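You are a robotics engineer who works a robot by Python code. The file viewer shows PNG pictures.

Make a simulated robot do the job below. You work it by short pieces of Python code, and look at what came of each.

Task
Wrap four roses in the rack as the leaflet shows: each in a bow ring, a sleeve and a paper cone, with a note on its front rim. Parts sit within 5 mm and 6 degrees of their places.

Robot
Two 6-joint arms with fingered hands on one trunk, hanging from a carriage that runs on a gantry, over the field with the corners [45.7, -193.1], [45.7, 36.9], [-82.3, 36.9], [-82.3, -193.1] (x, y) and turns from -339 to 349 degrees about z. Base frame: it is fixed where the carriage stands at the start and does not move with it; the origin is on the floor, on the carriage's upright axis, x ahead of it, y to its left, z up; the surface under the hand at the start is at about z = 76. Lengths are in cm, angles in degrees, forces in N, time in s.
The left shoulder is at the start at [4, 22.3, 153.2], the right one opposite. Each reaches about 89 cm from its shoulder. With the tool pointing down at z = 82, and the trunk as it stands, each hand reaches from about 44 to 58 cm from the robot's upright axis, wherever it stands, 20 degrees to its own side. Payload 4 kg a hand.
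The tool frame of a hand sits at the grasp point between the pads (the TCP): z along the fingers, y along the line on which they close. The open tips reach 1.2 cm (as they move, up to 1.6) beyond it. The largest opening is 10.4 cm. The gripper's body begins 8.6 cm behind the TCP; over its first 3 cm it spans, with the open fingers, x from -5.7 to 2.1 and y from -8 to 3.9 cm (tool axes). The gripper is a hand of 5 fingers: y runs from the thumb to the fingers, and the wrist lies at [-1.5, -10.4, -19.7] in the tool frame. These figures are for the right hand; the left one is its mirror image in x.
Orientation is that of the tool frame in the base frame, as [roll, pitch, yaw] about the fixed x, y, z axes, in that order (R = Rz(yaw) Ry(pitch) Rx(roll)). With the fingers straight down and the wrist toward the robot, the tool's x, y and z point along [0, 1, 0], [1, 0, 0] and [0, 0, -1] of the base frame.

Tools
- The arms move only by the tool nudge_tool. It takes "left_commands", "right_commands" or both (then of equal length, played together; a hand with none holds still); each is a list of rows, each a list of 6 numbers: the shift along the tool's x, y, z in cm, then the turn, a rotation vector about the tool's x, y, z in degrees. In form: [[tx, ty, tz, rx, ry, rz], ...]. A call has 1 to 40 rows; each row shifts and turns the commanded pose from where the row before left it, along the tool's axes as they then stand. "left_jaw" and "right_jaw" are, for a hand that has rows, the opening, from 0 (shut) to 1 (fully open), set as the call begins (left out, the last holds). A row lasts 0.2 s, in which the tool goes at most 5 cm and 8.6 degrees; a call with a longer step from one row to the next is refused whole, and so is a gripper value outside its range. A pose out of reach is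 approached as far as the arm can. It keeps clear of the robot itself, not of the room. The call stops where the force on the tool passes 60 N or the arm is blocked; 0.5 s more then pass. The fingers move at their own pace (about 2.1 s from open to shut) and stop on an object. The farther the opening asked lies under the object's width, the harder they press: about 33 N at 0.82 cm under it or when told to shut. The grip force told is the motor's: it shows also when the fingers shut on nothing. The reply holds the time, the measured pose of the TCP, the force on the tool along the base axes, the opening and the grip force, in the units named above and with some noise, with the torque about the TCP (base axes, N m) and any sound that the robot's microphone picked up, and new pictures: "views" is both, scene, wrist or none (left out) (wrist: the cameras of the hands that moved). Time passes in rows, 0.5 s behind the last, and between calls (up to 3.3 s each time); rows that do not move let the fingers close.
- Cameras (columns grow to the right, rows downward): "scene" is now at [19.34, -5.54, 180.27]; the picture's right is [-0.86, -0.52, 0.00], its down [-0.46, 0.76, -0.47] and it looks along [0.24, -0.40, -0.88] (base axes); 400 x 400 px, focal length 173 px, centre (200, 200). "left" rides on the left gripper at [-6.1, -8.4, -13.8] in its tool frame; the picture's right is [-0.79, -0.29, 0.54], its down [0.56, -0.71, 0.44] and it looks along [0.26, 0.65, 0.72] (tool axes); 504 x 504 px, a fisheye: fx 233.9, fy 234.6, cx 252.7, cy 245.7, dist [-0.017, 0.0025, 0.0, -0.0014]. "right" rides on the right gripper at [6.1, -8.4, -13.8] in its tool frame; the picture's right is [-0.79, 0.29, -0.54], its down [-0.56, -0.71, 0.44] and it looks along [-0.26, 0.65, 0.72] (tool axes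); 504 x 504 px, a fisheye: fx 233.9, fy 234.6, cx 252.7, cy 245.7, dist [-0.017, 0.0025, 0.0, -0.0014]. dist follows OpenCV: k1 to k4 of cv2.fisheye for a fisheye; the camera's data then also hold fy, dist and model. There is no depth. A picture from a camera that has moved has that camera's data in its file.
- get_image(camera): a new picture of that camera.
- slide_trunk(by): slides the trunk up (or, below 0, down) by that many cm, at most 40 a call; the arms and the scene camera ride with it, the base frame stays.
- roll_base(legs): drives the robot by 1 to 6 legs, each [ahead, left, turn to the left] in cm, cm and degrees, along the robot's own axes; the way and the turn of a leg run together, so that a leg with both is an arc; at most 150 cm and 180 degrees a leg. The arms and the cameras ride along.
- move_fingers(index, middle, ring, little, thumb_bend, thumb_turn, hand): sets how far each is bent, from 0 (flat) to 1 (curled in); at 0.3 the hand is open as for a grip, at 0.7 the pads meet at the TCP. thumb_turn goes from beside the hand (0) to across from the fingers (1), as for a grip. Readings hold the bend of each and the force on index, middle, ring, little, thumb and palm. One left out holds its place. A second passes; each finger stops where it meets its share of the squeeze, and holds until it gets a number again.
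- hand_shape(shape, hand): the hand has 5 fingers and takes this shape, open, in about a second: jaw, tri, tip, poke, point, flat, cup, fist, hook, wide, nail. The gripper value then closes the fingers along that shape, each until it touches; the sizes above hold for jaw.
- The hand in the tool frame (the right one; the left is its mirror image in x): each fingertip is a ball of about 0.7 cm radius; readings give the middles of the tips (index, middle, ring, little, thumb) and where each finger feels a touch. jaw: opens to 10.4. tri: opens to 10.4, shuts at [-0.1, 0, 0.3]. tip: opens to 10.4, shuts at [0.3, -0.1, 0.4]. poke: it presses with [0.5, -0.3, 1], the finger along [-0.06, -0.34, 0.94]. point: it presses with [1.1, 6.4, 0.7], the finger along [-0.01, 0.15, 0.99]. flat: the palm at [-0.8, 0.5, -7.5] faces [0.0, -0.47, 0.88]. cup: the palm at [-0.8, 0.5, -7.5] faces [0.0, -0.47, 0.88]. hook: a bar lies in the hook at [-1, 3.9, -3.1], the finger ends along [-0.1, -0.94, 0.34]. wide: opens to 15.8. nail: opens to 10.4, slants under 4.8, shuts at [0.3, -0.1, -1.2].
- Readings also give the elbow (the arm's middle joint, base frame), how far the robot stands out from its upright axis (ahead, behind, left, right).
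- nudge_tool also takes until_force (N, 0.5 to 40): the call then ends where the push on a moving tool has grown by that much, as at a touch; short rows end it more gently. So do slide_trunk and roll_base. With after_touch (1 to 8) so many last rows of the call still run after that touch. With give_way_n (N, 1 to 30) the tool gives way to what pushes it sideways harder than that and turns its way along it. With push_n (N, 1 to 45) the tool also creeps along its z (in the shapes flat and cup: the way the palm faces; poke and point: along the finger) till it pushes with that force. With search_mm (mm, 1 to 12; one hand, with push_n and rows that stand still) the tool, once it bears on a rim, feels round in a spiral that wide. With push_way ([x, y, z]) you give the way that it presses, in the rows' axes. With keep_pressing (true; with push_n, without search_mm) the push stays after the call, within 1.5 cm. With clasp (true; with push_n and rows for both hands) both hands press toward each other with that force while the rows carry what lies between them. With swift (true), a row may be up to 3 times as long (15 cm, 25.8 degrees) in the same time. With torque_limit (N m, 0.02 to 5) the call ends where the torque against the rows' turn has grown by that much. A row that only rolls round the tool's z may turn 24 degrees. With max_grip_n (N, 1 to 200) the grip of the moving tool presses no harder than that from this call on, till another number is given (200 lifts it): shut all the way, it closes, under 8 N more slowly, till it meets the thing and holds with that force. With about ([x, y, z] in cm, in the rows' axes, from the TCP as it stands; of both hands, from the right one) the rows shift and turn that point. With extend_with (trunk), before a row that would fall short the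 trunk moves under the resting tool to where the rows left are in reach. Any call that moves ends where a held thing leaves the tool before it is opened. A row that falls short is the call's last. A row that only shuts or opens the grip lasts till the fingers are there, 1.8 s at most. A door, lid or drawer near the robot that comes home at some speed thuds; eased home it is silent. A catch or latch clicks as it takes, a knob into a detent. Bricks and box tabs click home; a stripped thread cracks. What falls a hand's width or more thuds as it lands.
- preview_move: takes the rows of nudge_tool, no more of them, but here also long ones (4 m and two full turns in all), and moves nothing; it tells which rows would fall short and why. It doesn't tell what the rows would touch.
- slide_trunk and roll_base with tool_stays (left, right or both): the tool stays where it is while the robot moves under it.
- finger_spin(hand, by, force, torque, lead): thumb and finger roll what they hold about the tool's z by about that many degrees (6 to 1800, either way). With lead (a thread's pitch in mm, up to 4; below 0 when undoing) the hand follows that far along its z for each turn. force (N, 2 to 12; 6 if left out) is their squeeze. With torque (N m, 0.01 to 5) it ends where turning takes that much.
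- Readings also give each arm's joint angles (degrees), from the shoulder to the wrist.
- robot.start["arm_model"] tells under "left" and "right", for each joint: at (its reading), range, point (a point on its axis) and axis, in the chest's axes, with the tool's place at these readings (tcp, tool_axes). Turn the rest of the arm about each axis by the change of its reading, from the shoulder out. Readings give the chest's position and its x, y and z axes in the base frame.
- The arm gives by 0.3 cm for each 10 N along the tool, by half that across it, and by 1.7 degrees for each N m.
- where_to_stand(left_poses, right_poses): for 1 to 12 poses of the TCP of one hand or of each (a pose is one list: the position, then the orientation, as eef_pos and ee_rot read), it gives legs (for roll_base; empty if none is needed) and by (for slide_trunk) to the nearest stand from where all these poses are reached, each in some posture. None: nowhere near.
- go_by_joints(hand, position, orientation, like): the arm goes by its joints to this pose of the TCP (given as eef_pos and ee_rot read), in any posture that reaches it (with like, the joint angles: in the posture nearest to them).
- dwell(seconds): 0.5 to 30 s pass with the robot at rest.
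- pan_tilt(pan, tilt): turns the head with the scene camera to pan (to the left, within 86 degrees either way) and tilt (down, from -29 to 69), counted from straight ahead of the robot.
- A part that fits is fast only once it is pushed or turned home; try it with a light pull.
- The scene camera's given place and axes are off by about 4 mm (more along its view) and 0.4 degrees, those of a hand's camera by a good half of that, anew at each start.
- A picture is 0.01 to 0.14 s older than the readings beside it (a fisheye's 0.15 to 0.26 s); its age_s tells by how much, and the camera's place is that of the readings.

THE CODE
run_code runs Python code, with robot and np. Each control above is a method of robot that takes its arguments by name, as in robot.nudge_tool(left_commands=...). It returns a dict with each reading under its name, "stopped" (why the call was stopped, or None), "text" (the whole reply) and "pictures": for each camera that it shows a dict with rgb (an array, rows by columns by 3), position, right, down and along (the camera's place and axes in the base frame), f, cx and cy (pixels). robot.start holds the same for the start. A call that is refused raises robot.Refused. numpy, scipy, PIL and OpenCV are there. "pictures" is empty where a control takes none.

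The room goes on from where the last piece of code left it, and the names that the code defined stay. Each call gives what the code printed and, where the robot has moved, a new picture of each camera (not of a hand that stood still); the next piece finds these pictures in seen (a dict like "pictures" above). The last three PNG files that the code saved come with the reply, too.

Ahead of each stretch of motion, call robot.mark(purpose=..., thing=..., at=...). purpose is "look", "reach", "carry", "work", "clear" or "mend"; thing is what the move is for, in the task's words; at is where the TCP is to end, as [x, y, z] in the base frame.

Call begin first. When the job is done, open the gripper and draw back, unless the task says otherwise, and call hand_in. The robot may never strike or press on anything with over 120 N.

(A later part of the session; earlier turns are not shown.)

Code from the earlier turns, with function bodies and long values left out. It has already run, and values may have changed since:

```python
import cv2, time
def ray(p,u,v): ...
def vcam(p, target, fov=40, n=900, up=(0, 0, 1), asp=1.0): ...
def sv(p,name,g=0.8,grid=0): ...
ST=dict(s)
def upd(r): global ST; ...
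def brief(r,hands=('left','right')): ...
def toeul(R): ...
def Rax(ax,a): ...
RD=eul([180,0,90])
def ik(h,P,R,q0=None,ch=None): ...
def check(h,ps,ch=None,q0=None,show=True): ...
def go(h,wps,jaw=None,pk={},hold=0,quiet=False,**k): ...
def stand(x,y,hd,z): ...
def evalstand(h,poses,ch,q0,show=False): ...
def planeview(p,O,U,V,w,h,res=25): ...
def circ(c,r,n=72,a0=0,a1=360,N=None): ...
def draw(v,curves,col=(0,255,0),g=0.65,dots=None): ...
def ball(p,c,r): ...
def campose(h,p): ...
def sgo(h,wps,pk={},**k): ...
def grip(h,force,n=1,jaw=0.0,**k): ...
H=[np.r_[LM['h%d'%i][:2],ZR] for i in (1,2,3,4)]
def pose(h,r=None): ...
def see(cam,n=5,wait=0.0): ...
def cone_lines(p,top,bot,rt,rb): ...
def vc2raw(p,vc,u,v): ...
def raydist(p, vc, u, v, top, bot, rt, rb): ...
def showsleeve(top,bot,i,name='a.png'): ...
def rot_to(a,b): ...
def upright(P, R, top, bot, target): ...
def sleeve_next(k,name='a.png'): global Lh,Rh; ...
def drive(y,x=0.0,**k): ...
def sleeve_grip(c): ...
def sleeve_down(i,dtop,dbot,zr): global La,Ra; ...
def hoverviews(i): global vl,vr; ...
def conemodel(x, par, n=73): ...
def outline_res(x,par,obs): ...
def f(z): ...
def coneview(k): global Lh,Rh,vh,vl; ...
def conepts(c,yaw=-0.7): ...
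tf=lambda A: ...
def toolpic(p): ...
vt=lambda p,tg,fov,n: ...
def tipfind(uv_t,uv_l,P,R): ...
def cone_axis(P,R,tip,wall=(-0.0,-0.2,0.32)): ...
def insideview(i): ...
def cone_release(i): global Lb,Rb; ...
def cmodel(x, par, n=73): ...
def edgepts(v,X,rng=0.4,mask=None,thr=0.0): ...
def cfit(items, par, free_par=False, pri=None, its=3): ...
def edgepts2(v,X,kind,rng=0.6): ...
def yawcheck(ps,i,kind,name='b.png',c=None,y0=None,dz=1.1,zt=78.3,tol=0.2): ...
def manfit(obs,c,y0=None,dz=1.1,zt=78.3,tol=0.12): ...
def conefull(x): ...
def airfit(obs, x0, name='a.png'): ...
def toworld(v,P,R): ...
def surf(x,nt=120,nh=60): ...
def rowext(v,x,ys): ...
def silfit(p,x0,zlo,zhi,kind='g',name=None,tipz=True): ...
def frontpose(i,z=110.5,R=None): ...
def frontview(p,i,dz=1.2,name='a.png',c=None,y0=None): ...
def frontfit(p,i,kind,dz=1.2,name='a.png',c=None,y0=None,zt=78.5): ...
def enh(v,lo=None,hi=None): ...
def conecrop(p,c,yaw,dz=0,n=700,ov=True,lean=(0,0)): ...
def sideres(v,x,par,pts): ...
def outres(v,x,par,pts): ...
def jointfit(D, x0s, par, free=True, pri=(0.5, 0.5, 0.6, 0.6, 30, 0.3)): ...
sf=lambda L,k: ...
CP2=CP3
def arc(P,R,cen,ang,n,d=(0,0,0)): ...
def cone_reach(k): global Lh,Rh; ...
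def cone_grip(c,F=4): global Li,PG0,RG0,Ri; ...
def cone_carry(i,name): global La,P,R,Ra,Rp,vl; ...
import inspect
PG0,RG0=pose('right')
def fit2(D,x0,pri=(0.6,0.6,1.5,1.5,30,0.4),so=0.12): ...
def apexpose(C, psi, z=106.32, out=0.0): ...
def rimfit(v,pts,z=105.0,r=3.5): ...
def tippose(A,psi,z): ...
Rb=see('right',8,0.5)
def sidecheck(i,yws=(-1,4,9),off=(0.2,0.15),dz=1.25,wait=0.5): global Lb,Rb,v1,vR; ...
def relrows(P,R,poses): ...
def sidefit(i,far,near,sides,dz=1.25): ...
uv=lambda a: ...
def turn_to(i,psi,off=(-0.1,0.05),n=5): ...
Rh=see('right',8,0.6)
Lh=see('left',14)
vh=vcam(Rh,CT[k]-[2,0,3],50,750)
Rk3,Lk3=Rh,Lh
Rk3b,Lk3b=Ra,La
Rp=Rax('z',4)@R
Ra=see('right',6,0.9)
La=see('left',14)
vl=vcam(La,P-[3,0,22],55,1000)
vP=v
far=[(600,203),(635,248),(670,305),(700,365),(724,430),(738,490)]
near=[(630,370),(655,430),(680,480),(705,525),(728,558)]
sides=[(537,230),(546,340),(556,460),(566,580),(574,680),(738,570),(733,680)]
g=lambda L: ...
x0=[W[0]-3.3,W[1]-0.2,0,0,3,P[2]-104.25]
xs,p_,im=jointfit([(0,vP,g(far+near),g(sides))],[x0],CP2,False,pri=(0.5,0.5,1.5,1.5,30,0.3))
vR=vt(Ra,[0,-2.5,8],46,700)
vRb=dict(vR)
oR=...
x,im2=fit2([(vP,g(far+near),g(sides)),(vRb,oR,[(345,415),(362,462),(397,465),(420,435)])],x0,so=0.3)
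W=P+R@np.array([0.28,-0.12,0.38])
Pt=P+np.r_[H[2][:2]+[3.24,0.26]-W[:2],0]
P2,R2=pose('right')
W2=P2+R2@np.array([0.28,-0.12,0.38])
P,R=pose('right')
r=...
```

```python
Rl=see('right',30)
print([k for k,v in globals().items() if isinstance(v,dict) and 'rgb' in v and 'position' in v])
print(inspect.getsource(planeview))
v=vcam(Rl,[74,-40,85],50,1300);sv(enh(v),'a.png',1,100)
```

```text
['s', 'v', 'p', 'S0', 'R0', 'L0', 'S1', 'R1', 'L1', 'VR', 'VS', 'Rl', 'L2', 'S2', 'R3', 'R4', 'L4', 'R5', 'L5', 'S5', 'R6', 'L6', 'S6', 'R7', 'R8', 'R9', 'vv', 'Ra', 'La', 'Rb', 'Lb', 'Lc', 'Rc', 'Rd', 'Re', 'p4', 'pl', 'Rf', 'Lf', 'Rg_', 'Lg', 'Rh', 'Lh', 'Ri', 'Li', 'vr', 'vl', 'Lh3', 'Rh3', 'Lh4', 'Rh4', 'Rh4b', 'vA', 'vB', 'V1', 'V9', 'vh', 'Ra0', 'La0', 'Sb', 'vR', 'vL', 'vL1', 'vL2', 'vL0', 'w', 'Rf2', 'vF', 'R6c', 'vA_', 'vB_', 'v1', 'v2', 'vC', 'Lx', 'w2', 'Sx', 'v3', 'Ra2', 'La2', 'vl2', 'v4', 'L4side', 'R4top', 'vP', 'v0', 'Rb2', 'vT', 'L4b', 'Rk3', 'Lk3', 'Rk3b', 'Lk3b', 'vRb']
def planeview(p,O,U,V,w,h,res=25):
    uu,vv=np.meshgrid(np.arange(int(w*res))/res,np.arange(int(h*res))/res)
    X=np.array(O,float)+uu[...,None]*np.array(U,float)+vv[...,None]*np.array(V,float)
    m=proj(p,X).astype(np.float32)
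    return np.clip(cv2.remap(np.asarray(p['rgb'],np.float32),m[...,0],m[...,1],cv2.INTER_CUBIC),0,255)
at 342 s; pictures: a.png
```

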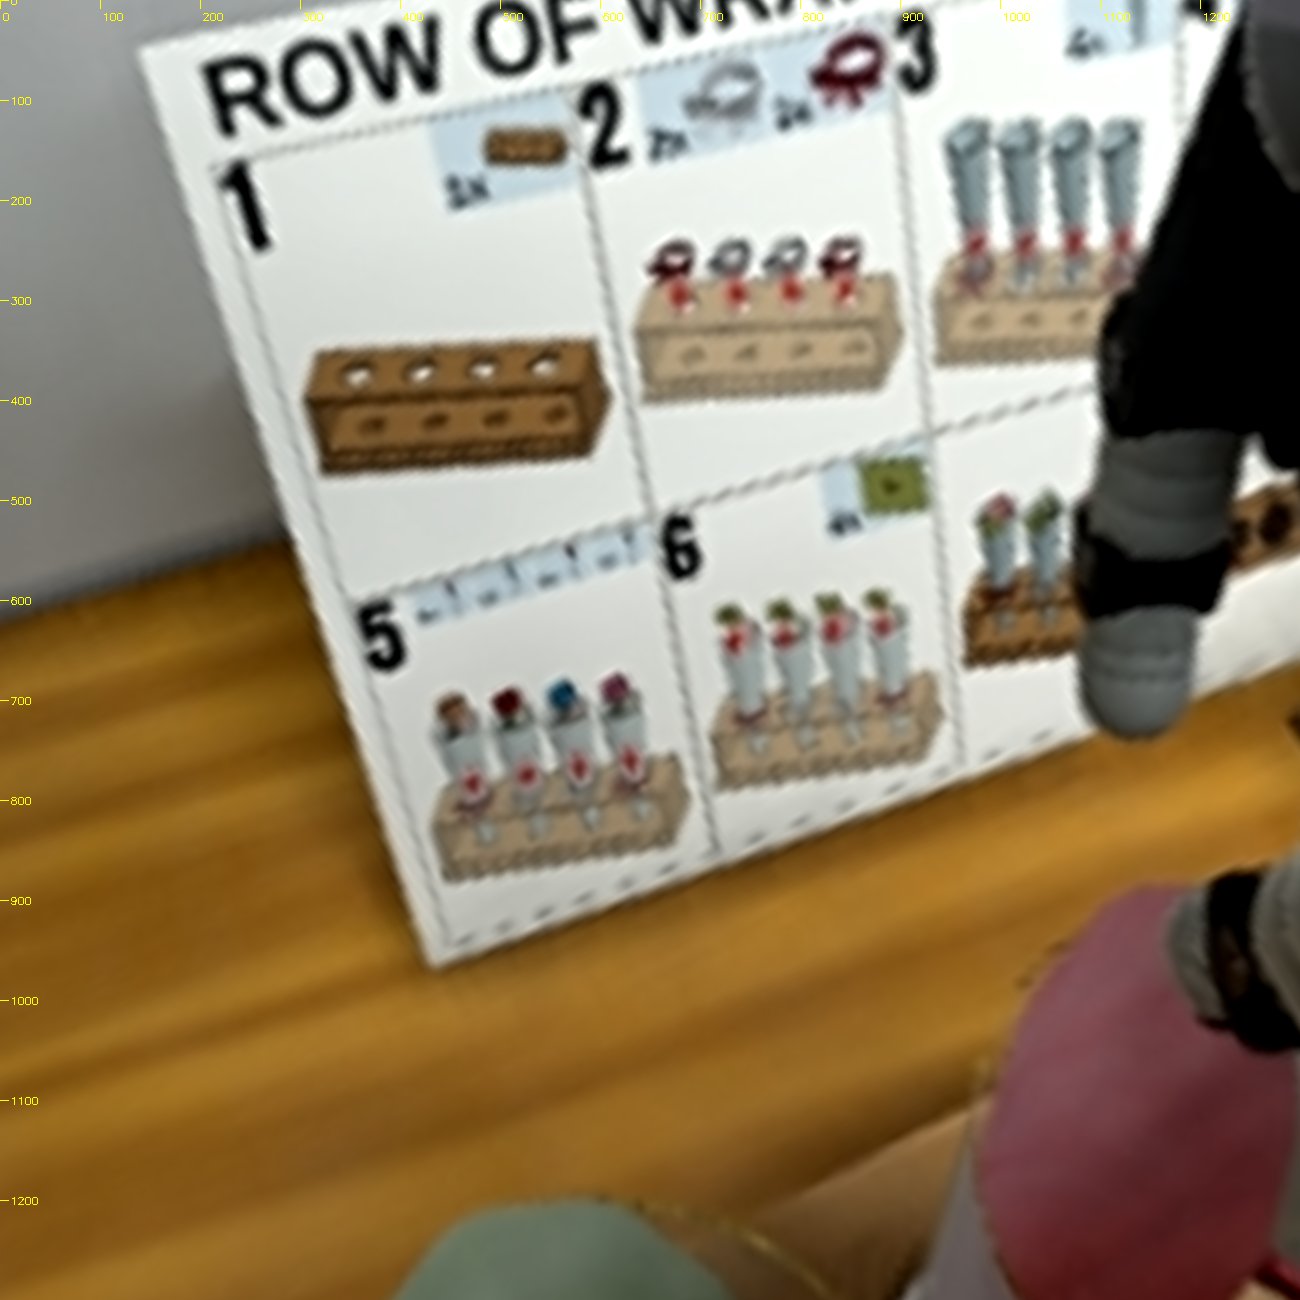

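```python
ims=[]
for p,c in ((Lk3,(47.0,-69.4)),(Lk3b,(46.9,-86.1)),(Lk3b,(47.0,-94.5))):
    d=np.r_[c,0]-p['position'];d[2]=0;d/=np.linalg.norm(d);U=np.array([d[1],-d[0],0])
    im=planeview(p,np.r_[c,104]-5*U,U,[0,0,-1],10,24,res=40)
    im=np.clip((im/255)**0.6*255*1.15,0,255).astype(np.uint8).copy()
    for z in range(81,104):cv2.line(im,(0,(104-z)*40),(12 if z%5 else 30,(104-z)*40),(255,255,0),1)
    cv2.line(im,(200,0),(200,60),(0,255,0),1)
    ims.append(im)
sv(np.hstack(ims),'a.png',1,0)
v=vcam(Rk3,[47,-88,92],60,900);sv(enh(v),'b.png',1,100)
v=vcam(Rb,[49,-74,86],40,900);v2=vcam(Lk3,[49,-74,83],40,900);sv(np.hstack([enh(v)['rgb'] if isinstance(enh(v),dict) else enh(v),enh(v2)['rgb'] if isinstance(enh(v2),dict) else enh(v2)]),'c.png',1,100)
```

```text
at 342 s; pictures: a.png, b.png, c.png
```

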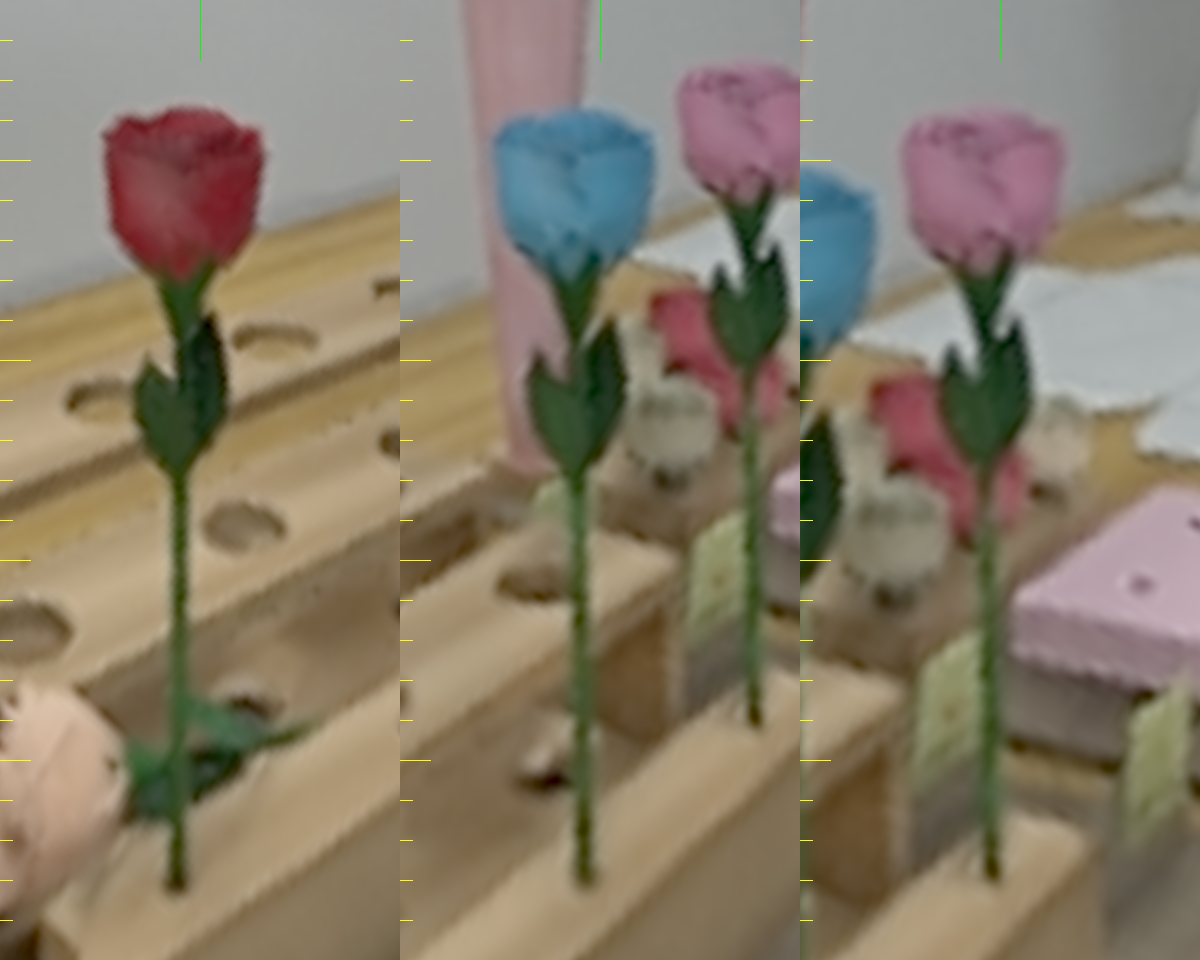

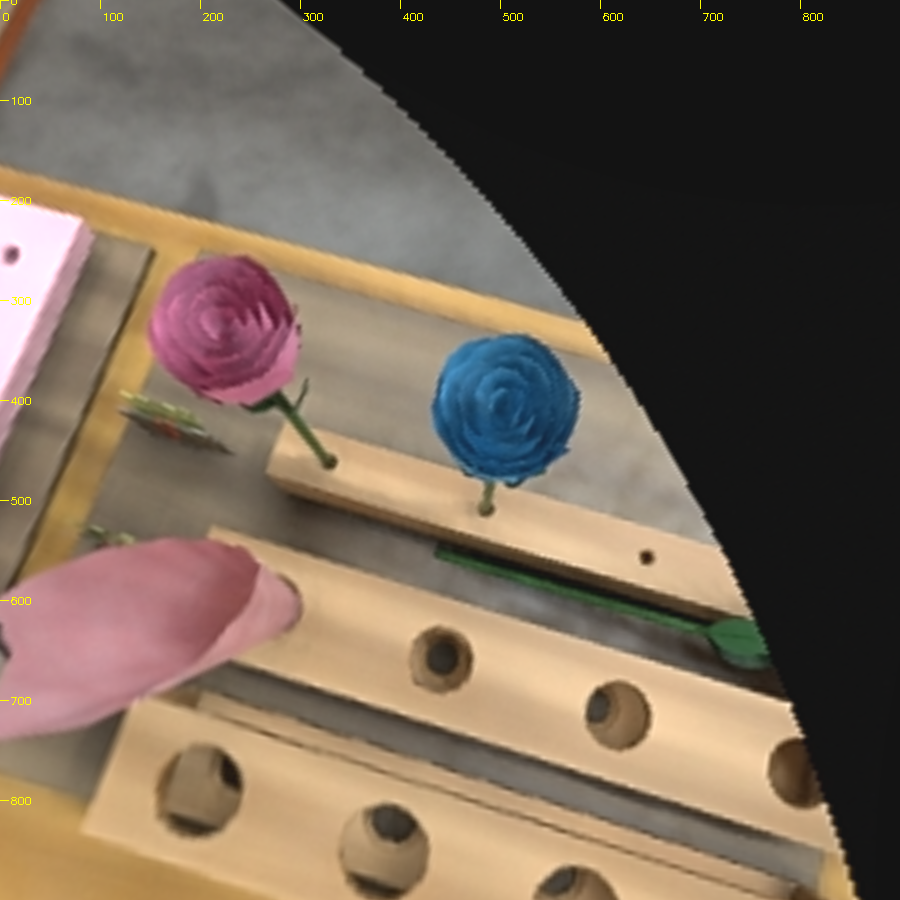

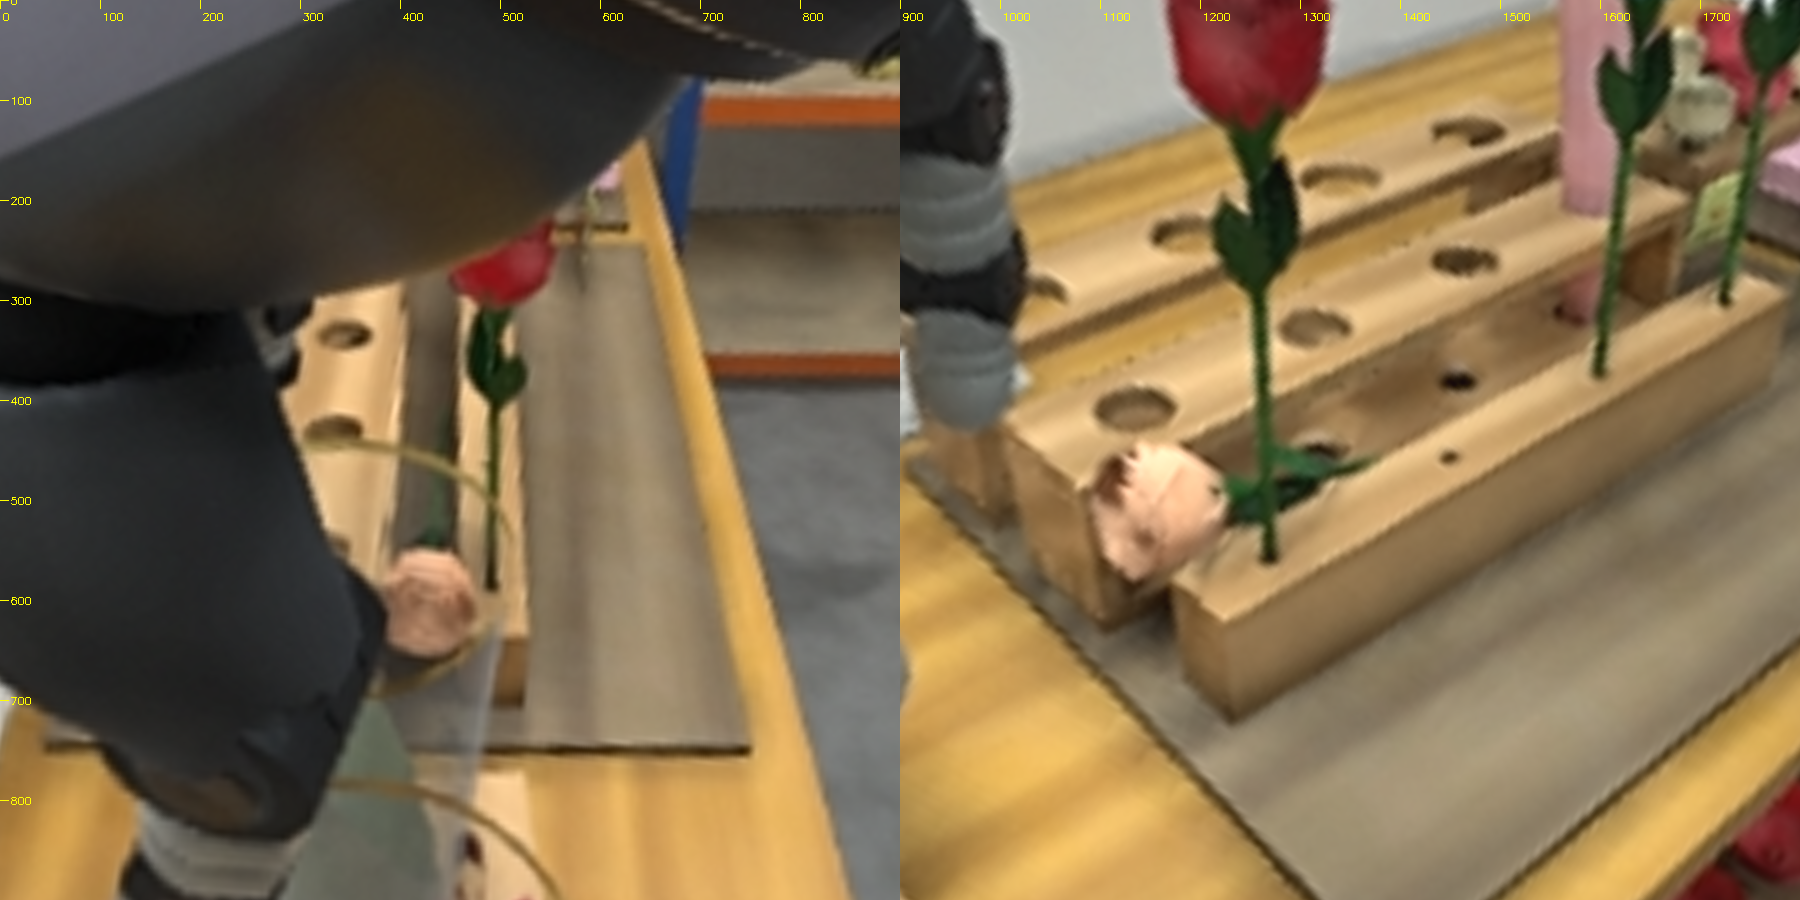

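```python
RO={'red':np.array([47.1,-69.25]),'blue':np.array([47.05,-85.9]),'magenta':np.array([47.05,-94.35])}
Rro=Rax('z',-63)@RD;HC=np.array([-0.1,-0.1,0.0])
def rosepose(c,z,R=Rro): Pp=np.r_[c[:2],0]-R@HC;Pp[2]=z;return Pp,R
def headmodel(c,top=101.0,r=2.0): return [circ(np.r_[c[:2],top-0.3],r),circ(np.r_[c[:2],top-2.2],r*0.95),np.linspace(np.r_[c[:2],top],np.r_[c[:2],82],6)]
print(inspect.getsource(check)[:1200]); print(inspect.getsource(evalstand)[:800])
```

```text
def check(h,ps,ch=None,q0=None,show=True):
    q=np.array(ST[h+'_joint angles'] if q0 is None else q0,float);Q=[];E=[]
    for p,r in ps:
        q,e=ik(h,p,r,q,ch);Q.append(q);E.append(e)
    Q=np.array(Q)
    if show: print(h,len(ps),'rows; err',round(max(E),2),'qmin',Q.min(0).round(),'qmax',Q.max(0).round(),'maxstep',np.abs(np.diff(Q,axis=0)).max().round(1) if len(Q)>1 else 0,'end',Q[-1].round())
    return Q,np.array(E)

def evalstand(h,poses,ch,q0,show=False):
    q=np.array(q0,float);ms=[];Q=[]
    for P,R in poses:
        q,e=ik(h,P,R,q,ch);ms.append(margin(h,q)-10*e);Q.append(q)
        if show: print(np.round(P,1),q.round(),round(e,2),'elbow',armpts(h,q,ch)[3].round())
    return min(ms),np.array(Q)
at 342 s; pictures: none, as the robot has not moved
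```

```python
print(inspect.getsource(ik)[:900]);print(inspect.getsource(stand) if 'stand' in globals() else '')
q0=ST['right_joint angles'];print(ST['chest position'])
for bx in (-2,-6,-9):
  for yr in (-26,-30):
    print('bx',bx,'yrel',yr)
    ch=stand(bx,-69.3-yr,161.7) if False else None
    off=np.array([ST['robot x, y, heading'][0]-bx,ST['robot x, y, heading'][1]-(-69.3-yr),0])
    poses=[(rosepose(RO['red'],z)[0]+off,Rro) for z in (100,112,131.5)]+[(np.array([50.5,-69.3,z])+off,Rax('z',5)@Rro) for z in (131.5,106)]
    m,Q=evalstand('right',poses,None,q0);print(round(m,1),Q.round().tolist())
```

```text
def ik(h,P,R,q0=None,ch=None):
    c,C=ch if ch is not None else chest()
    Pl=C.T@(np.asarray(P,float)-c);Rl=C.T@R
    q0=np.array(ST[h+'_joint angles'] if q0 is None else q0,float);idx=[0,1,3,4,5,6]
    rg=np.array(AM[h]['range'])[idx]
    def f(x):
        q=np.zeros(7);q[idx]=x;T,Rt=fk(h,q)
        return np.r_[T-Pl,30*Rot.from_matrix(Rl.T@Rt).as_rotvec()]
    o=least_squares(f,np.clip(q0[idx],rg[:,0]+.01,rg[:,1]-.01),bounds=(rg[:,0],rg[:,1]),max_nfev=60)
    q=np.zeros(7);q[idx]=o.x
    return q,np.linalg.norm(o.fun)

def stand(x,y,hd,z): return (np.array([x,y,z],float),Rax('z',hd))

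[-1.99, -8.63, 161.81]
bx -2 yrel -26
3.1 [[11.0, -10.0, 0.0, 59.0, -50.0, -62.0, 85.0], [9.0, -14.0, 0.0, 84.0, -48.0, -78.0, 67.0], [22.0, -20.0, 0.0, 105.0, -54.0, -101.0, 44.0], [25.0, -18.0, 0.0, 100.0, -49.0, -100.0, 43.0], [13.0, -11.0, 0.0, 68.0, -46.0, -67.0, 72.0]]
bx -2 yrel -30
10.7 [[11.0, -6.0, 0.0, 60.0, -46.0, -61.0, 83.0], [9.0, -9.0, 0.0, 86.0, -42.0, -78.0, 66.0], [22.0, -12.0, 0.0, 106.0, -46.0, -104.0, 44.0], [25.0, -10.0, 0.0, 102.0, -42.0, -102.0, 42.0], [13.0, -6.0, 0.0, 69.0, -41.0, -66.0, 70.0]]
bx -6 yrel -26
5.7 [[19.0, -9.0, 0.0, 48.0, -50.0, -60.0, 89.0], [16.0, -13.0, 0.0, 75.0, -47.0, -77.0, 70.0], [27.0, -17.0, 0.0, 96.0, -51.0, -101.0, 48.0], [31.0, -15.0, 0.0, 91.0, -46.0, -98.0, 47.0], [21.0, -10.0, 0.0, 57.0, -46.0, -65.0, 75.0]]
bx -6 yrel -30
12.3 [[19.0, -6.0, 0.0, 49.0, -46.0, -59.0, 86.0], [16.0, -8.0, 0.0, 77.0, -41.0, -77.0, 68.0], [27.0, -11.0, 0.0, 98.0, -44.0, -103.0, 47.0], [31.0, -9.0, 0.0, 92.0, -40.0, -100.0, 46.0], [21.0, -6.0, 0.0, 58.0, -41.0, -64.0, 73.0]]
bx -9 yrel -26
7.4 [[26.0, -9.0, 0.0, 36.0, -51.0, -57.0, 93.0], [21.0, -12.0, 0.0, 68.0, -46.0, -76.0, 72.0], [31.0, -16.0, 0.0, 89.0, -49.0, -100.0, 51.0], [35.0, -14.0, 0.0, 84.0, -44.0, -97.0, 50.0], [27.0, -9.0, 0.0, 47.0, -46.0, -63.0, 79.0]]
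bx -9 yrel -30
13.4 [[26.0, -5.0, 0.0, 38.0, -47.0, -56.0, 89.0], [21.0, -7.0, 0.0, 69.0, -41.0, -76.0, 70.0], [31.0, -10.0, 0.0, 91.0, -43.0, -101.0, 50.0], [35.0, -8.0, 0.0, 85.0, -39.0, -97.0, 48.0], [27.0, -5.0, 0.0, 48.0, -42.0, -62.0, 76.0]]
at 342 s; pictures: none, as the robot has not moved
```

```python
def rose_hover(name,shape=False):
    global Rh,Lh
    c=RO[name];Pa,Ra_=rosepose(c,103.6)
    robot.mark(purpose='reach',thing=name+' rose',at=[round(Pa[0],1),round(Pa[1],1),100.1])
    if shape: upd(robot.hand_shape(shape='tri',hand='right'))
    drive(c[1]+35,x=-4)
    P,R=pose('right')
    sgo('right',[(Pa+[0,0,3],Ra_,2.0),(Pa,Ra_)],jaw=0.6,pk=dict(v=2.2),max_grip_n=200)
    rose_view(c)
def rose_view(c):
    global Rh,Lh,vh,vl
    Rh=see('right',8,0.6);Lh=see('left',12)
    P,R=pose('right');T=np.array(ST['right_fingertips'])@R.T+P;print(T[[0,1,4]])
    vh=vcam(Rh,np.r_[c,99],42,750);i1=draw(vh,headmodel(c)+[ball(vh,T[i],.7) for i in(0,1,4)],g=0.7)
    vl=vcam(Lh,np.r_[c,100],18,750);i2=draw(vl,headmodel(c)+[ball(vl,T[i],.7) for i in(0,1,4)],g=0.7)
    sv(np.hstack([i1,i2[:,75:675]]),'a.png',1,100)
rose_hover('red',True)
```

```text
drive [-3.63, -33.8, -0.1] None 344.8
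right 9 rows; err 0.0 qmin [ 12.  -2.   0.  65. -37. -68.  34.] qmax [ 13.  -1.   0.  77. -22. -58.  75.] maxstep 7.2 end [ 13.  -1.   0.  65. -37. -65.  75.]
t 347.5 stopped None base [-4.01, -34.14, -0.1] chest [-3.93, -34.08, 161.73]
  right [47.31, -69.23, 103.67] [-179.9, -0.2, 26.9] F [0.8, 0.2, 0.5] T [0.02, 0.0, 0.0] w 6.23 g 0.1 ff [0.0, 0.0, 0.0, 0.0, 0.1, 0.0] q [13.3, -1.0, 0.0, 65.1, -37.4, -64.8, 75.3]
  off [0.1  0.04 0.08] [ 0.15 -0.12 -0.14]
[[ 49.87 -72.25 103.34]
 [ 48.23 -73.06 103.26]
 [ 45.58 -65.72 103.39]]
at 348 s; pictures: scene, right, left, a.png
```

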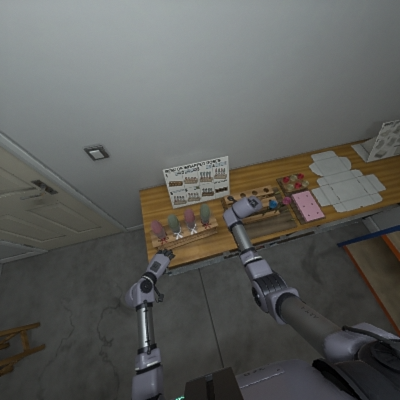

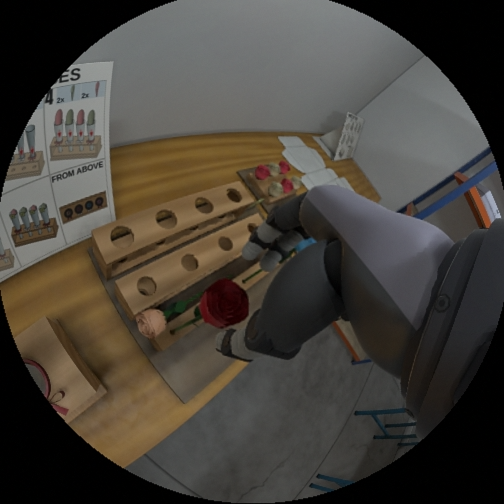

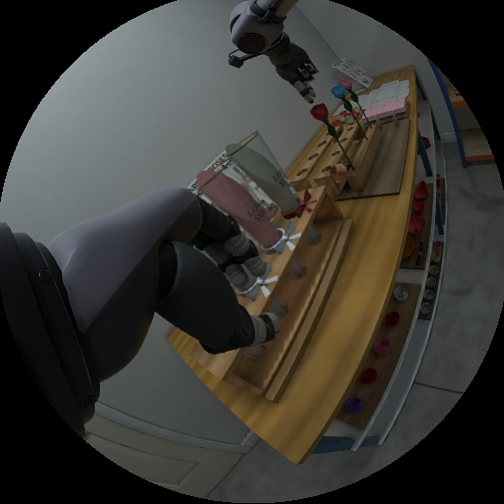

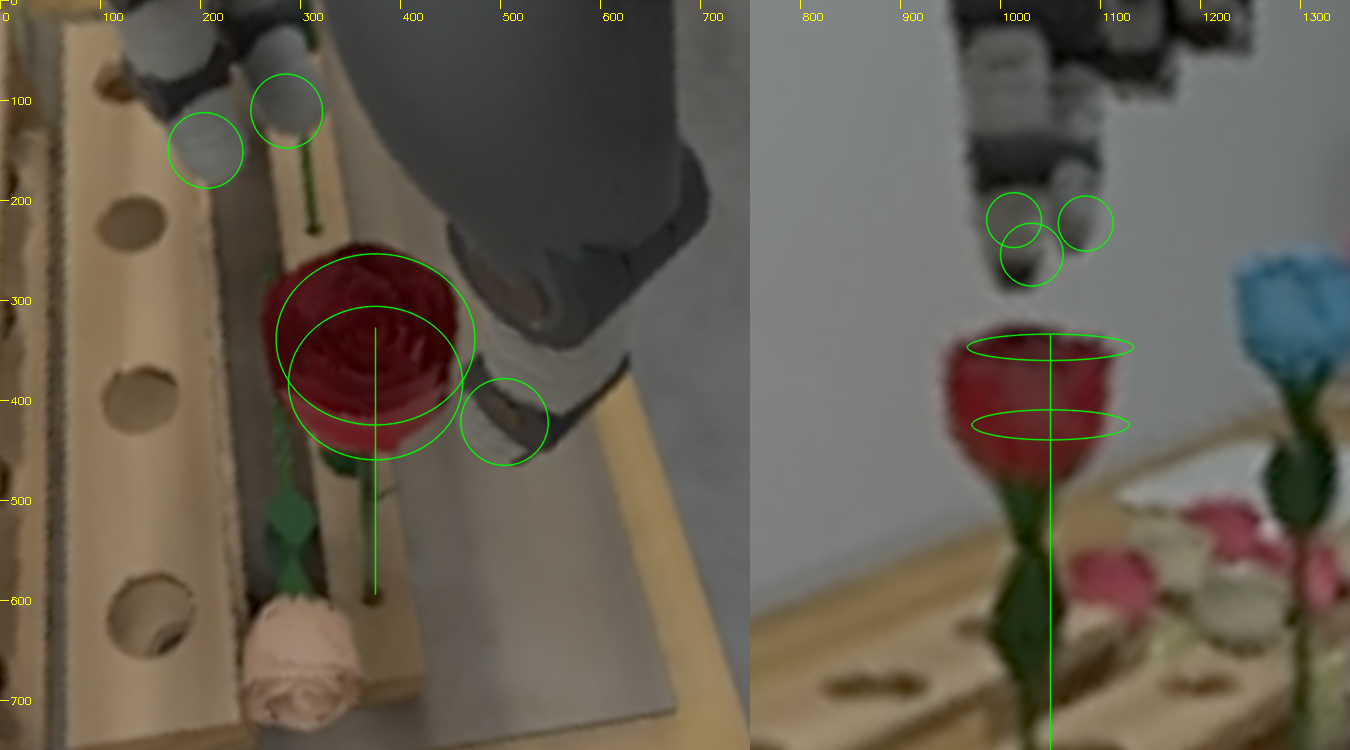

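```python
Rred,Lred=Rh,Lh
def rose_grip(c,F=4):
    global PG0,RG0
    Pg,Rg=rosepose(c,100.15)
    go('right',[(Pg,Rg)],jaw=0.52,pk=dict(v=1.2))
    r=grip('right',F,n=5);print(r['right_fingertips'])
    PG0,RG0=pose('right')
    assert r['right_finger forces'][4]>1.5
rose_grip(np.array([47.35,-69.3]))
rose_view(np.array([47.35,-69.3]))
```

```text
t 348.8 stopped None base [-4.01, -34.15, -0.1] chest [-3.93, -34.08, 161.73]
  right [47.35, -69.34, 100.16] [180.0, 0.0, 27.4] F [1.1, 0.2, -0.1] T [0.03, 0.04, 0.0] w 5.29 g 0.1 ff [0.1, 0.0, 0.0, 0.0, 0.1, 0.1] q [15.2, -0.7, 0.0, 55.4, -39.6, -58.4, 80.3]
  off [-0.1  -0.01 -0.05] [0.06 0.02 0.36]
t 350.8 stopped None base [-4.01, -34.15, -0.1] chest [-3.93, -34.08, 161.73]
  right [47.33, -69.3, 100.16] [-179.9, -0.1, 27.4] F [0.5, -0.1, -0.2] T [-0.04, -0.01, 0.01] w 3.8 g 4.4 ff [1.9, 1.3, 0.0, 0.1, 3.1, 0.0] q [15.2, -0.7, 0.0, 55.5, -39.6, -58.4, 80.3]
   left_mean force [-0.22, 0.2, 0.15]
   right_mean force [0.03, -0.08, 0.27]
   right_touch [[0.76, 2.06, 0.46], [-0.85, 2.16, 0.42], None, None, [0.01, -2.15, 0.34]]
[[0.81, 2.61, 0.42], [-1.02, 2.61, 0.45], [-2.75, -0.63, -6.22], [-4.18, -0.95, -6.66], [0.04, -2.8, 0.28]]
[[ 49.29 -71.26  99.68]
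 [ 47.67 -72.1   99.65]
 [ 46.12 -66.81  99.83]]
at 351 s; pictures: scene, right, a.png
```

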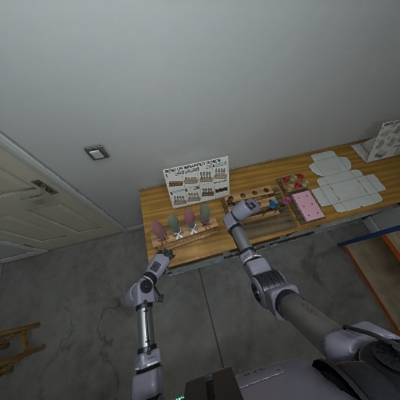

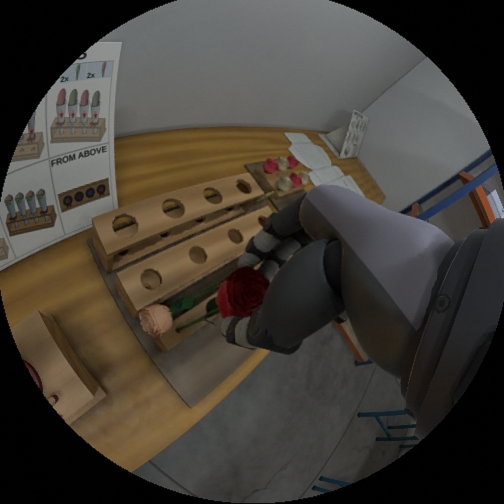

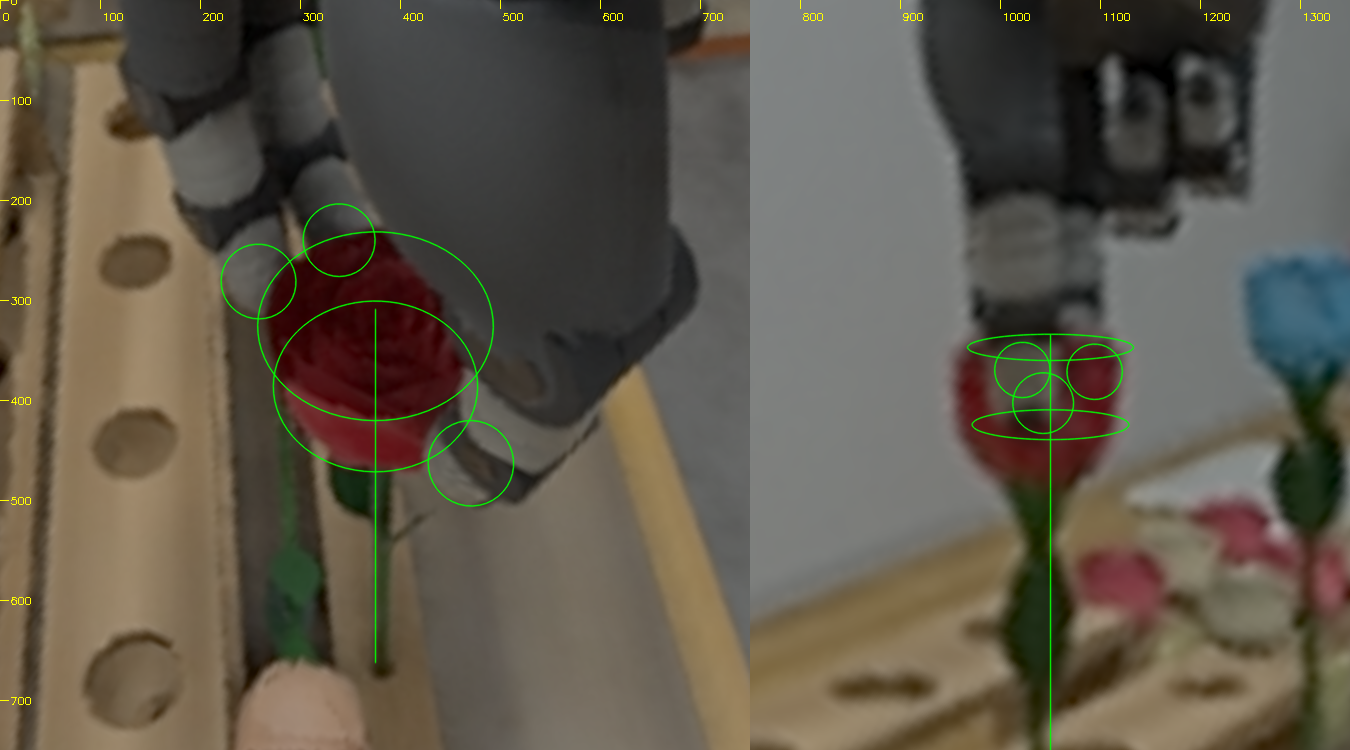

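```python
HC=np.array([-0.07,-0.05,0.0])
def rose_carry(i,name):
    global Ra,La,vl,Rp
    robot.mark(purpose='carry',thing=name+' rose',at=[H[i][0],H[i][1],106.3])
    P,R=pose('right');Rp=Rax('z',5.1)@Rro
    r=sgo('right',[(P+[0,0,7],R)],pk=dict(v=1.6))
    assert r['right_finger forces'][4]>1 and r['stopped'] is None
    P,R=pose('right');bx=ST['robot x, y, heading'][0]
    sgo('right',[(P+[0,0,3],R,2.0),([H[i][0],P[1],132.0],Rp)],pk=dict(v=3.2))
    drive(ST['robot x, y, heading'][1]+H[i][1]-P[1],x=bx)
    rose_air()
def rose_air():
    global Ra,La,vl,vR
    Ra=see('right',8,0.9);La=see('left',14);print(ST['right_fingertips'],ST['right_finger forces'])
    P,R=pose('right');print(P,toeul(R))
    vR=vcam(Ra,P-[0,0,12],44,900);vl=vcam(La,P-[0,0,13],40,900)
    ax=[np.linspace(P+R@HC,P+R@HC-[0,0,23],2)]
    sv(np.hstack([draw(vR,[],g=0.7)[:,150:750],draw(vl,[],g=0.7)[:,250:650]]),'a.png',1,50)
rose_carry(1,'red')
```

```text
right 6 rows; err 0.0 qmin [ 12.  -1.   0.  58. -39. -70.  70.] qmax [ 14.  -1.   0.  73. -36. -60.  79.] maxstep 4.2 end [ 12.  -1.   0.  73. -36. -70.  70.]
t 352.5 stopped None base [-4.01, -34.15, -0.1] chest [-3.93, -34.07, 161.73]
  right [47.51, -69.22, 107.1] [-179.9, -0.2, 27.4] F [-0.7, 0.3, 0.0] T [0.0, 0.01, -0.01] w 3.8 g 4.0 ff [2.0, 1.4, 0.0, 0.0, 3.2, 0.0] q [12.8, -1.2, 0.0, 72.6, -35.7, -70.3, 70.4]
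   right_touch [[0.67, 2.04, 0.42], [-0.8, 2.06, 0.31], None, None, [-0.03, -2.16, 0.27]]
  off [0.19 0.12 0.02] [-0.01 -0.04 -0.05]
right 10 rows; err 0.0 qmin [  13.   -2.    0.   75.  -35. -103.   44.] qmax [ 28.  -1.   0.  99. -33. -72.  69.] maxstep 4.5 end [  28.   -1.    0.   99.  -33. -103.   44.]
t 354.9 stopped None base [-4.01, -34.14, -0.1] chest [-3.93, -34.07, 161.73]
  right [50.22, -69.19, 132.01] [-179.9, 0.0, 31.7] F [0.2, -0.4, 1.2] T [0.01, 0.01, -0.01] w 3.73 g 3.7 ff [1.8, 1.5, 0.1, 0.1, 3.2, 0.1] q [28.5, -1.3, 0.0, 98.5, -32.9, -103.1, 44.0]
   right_touch [[0.69, 1.97, 0.43], [-0.84, 1.94, 0.27], None, None, [-0.15, -2.24, 0.31]]
  off [-0.06 -0.02  0.03] [ 0.08  0.03 -0.46]
drive [-3.76, 5.47, -0.3] None 357.5
[[0.75, 2.55, 0.37], [-0.96, 2.66, 0.32], [-2.75, -0.63, -6.22], [-4.33, -0.77, -6.81], [0.04, -2.8, 0.28]] [1.8, 1.6, 0.0, 0.0, 3.2, 0.0]
[ 50.3  -29.96 131.83] [179.97   0.23  31.93]
at 358 s; pictures: scene, right, left, a.png
```

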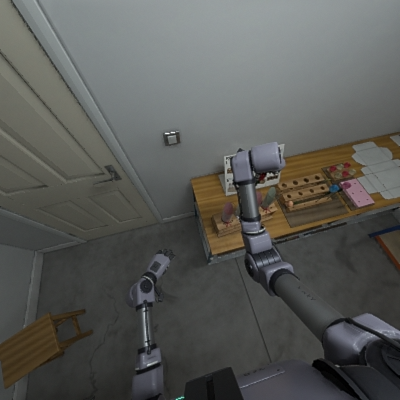

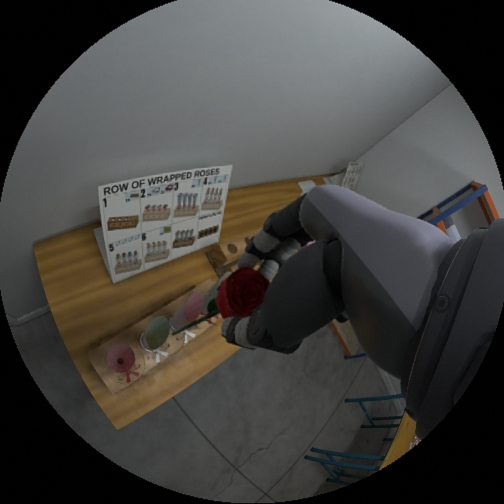

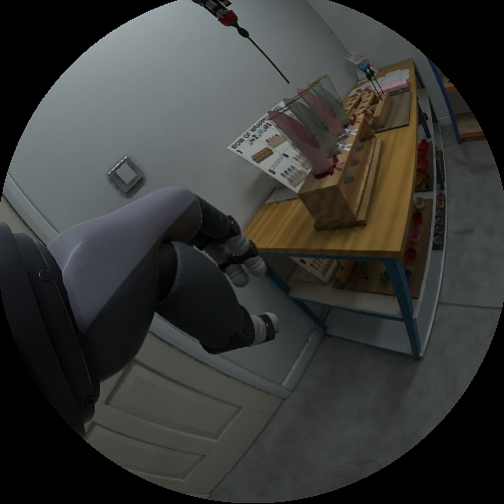

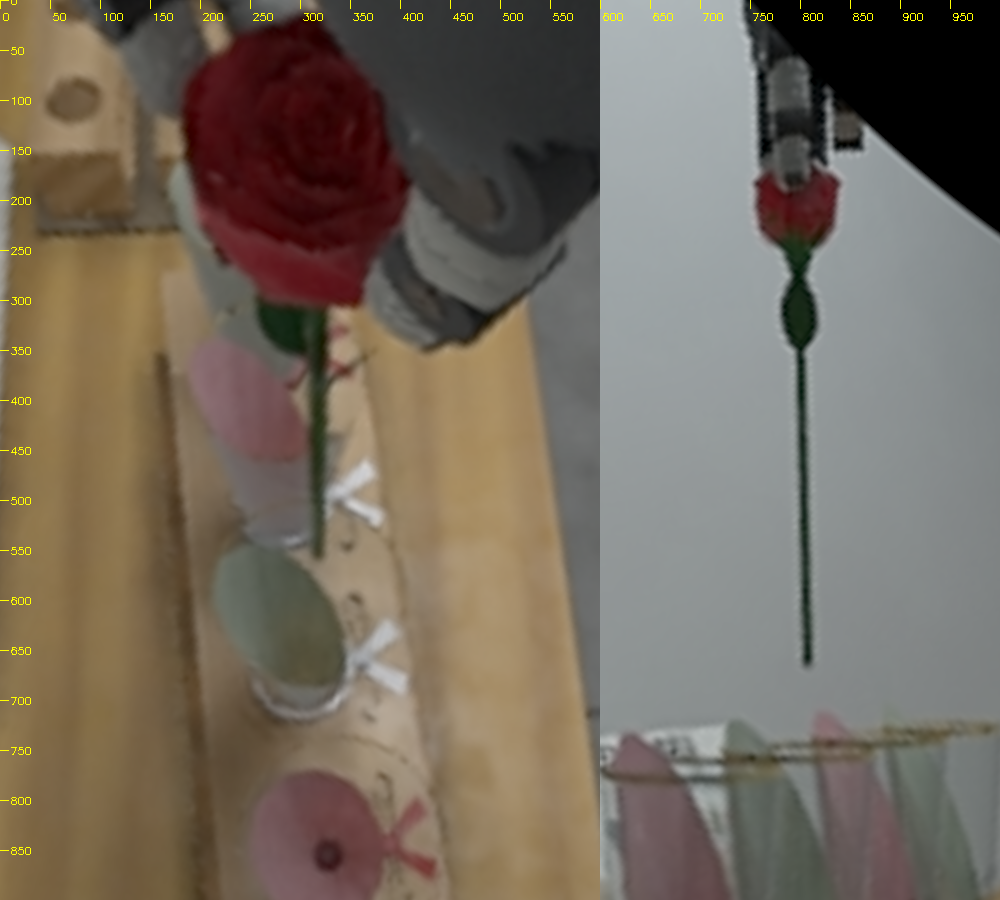

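```python
def rose_tip(ur,ul):
    d=ray(vR,ur[0]+150,ur[1]);o=vR['position'];d2=ray(vl,ul[0]-600+250,ul[1]);o2=vl['position']
    A=np.eye(3)*2-np.outer(d,d)-np.outer(d2,d2);X=np.linalg.solve(A,(np.eye(3)-np.outer(d,d))@o+(np.eye(3)-np.outer(d2,d2))@o2)
    P,R=campose('right',Ra['raw']);Xr=o+((X-o)@d)*d
    tl=R.T@(Xr-P);print('tip',X,Xr,'miss',np.linalg.norm(X-Xr).round(2),'tool',tl);return tl
tl=rose_tip((317,556),(807,665))
P,R=pose('right');top=P+R@(HC+[0,0,0.4]);tip=P+R@tl;print(top,tip,np.degrees((top-tip)[:2]/(top-tip)[2]))
```

```text
tip [ 49.85 -30.2  108.82] [ 49.69 -30.3  108.85] miss 0.19 tool [-0.52 -0.08 23.04]
[ 50.21 -29.96 131.43] [ 49.74 -30.23 108.8 ] [1.18 0.68]
at 358 s; pictures: none, as the robot has not moved
```

```python
def rose_lower(i,tl,off=(-0.1,0.0),zend=106.35,hc=None):
    global Ra,La
    hc=HC+[0,0,0.4] if hc is None else hc
    P,R=pose('right');top=P+R@hc;tip=P+R@tl
    P1,R1_=upright(P,R,top,tip,np.r_[H[i][:2]+off,top[2]-1.0]);print(P1,toeul(R1_))
    r=sgo('right',[(P1,R1_,1.0),([P1[0],P1[1],110.5],R1_)],pk=dict(v=2.4))
    assert r['right_finger forces'][4]>1 and r['stopped'] is None
    r=go('right',[([P1[0],P1[1],zend],R1_)],pk=dict(v=0.8),until_force=3)
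    rack_view(i)
def rack_view(i,wait=0.6):
    global Ra,La,vR,vl
    Ra=see('right',8,wait);La=see('left',14)
    P,R=pose('right');T=np.array(ST['right_fingertips'])@R.T+P;print(T[[0,1,4]]-H[i]*[1,1,0])
    top=np.r_[H[i][:2],105.0]
    vR=vcam(Ra,top-[0,0,2],45,800);vl=vcam(La,top-[0,0,8],30,800)
    sv(np.hstack([draw(vR,[circ(top,3.52)],g=0.7),draw(vl,[circ(top,3.52),np.linspace(top+[0,0,8],top-[0,0,27],5)],g=0.65)[:,150:650]]),'a.png',1,100)
rose_lower(1,tl)
```

```text
[ 50.23 -29.83 130.83] [179.93  -1.14  31.93]
right 11 rows; err 0.0 qmin [  16.   -1.    0.   75.  -33. -101.   45.] qmax [ 27.  -1.   0.  99. -31. -72.  63.] maxstep 3.7 end [ 16.  -1.   0.  75. -33. -72.  63.]
t 360.7 stopped None base [-3.76, 5.52, -0.3] chest [-4.02, 5.38, 161.58]
  right [50.05, -29.79, 110.47] [179.9, -0.9, 32.0] F [-0.2, -0.2, 0.5] T [-0.03, 0.01, -0.02] w 3.72 g 4.0 ff [2.2, 1.4, 0.1, 0.0, 3.4, 0.0] q [15.7, -0.8, 0.0, 75.2, -32.9, -71.5, 63.5]
   right_touch [[0.7, 1.96, 0.37], [-0.82, 2.08, 0.38], None, None, [-0.09, -2.17, 0.32]]
  off [-0.16  0.05  0.  ] [-0.14  0.18 -0.01]
t 362.9 stopped None base [-3.76, 5.52, -0.3] chest [-4.02, 5.38, 161.58]
  right [50.41, -29.96, 106.23] [179.8, -1.4, 32.0] F [0.2, -0.8, -0.7] T [-0.01, -0.01, 0.01] w 3.72 g 3.7 ff [2.2, 1.5, 0.0, 0.0, 3.4, 0.0] q [16.2, -0.4, 0.0, 66.4, -34.3, -64.2, 68.6]
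   right_touch [[0.81, 2.0, 0.45], [-0.77, 2.09, 0.34], None, None, [-0.1, -2.2, 0.36]]
  off [ 0.15 -0.07 -0.07] [ 0.03 -0.29 -0.01]
[[  2.12  -1.85 105.94]
 [  0.63  -2.84 105.89]
 [ -1.31   2.32 105.99]]
at 363 s; pictures: scene, right, a.png
```

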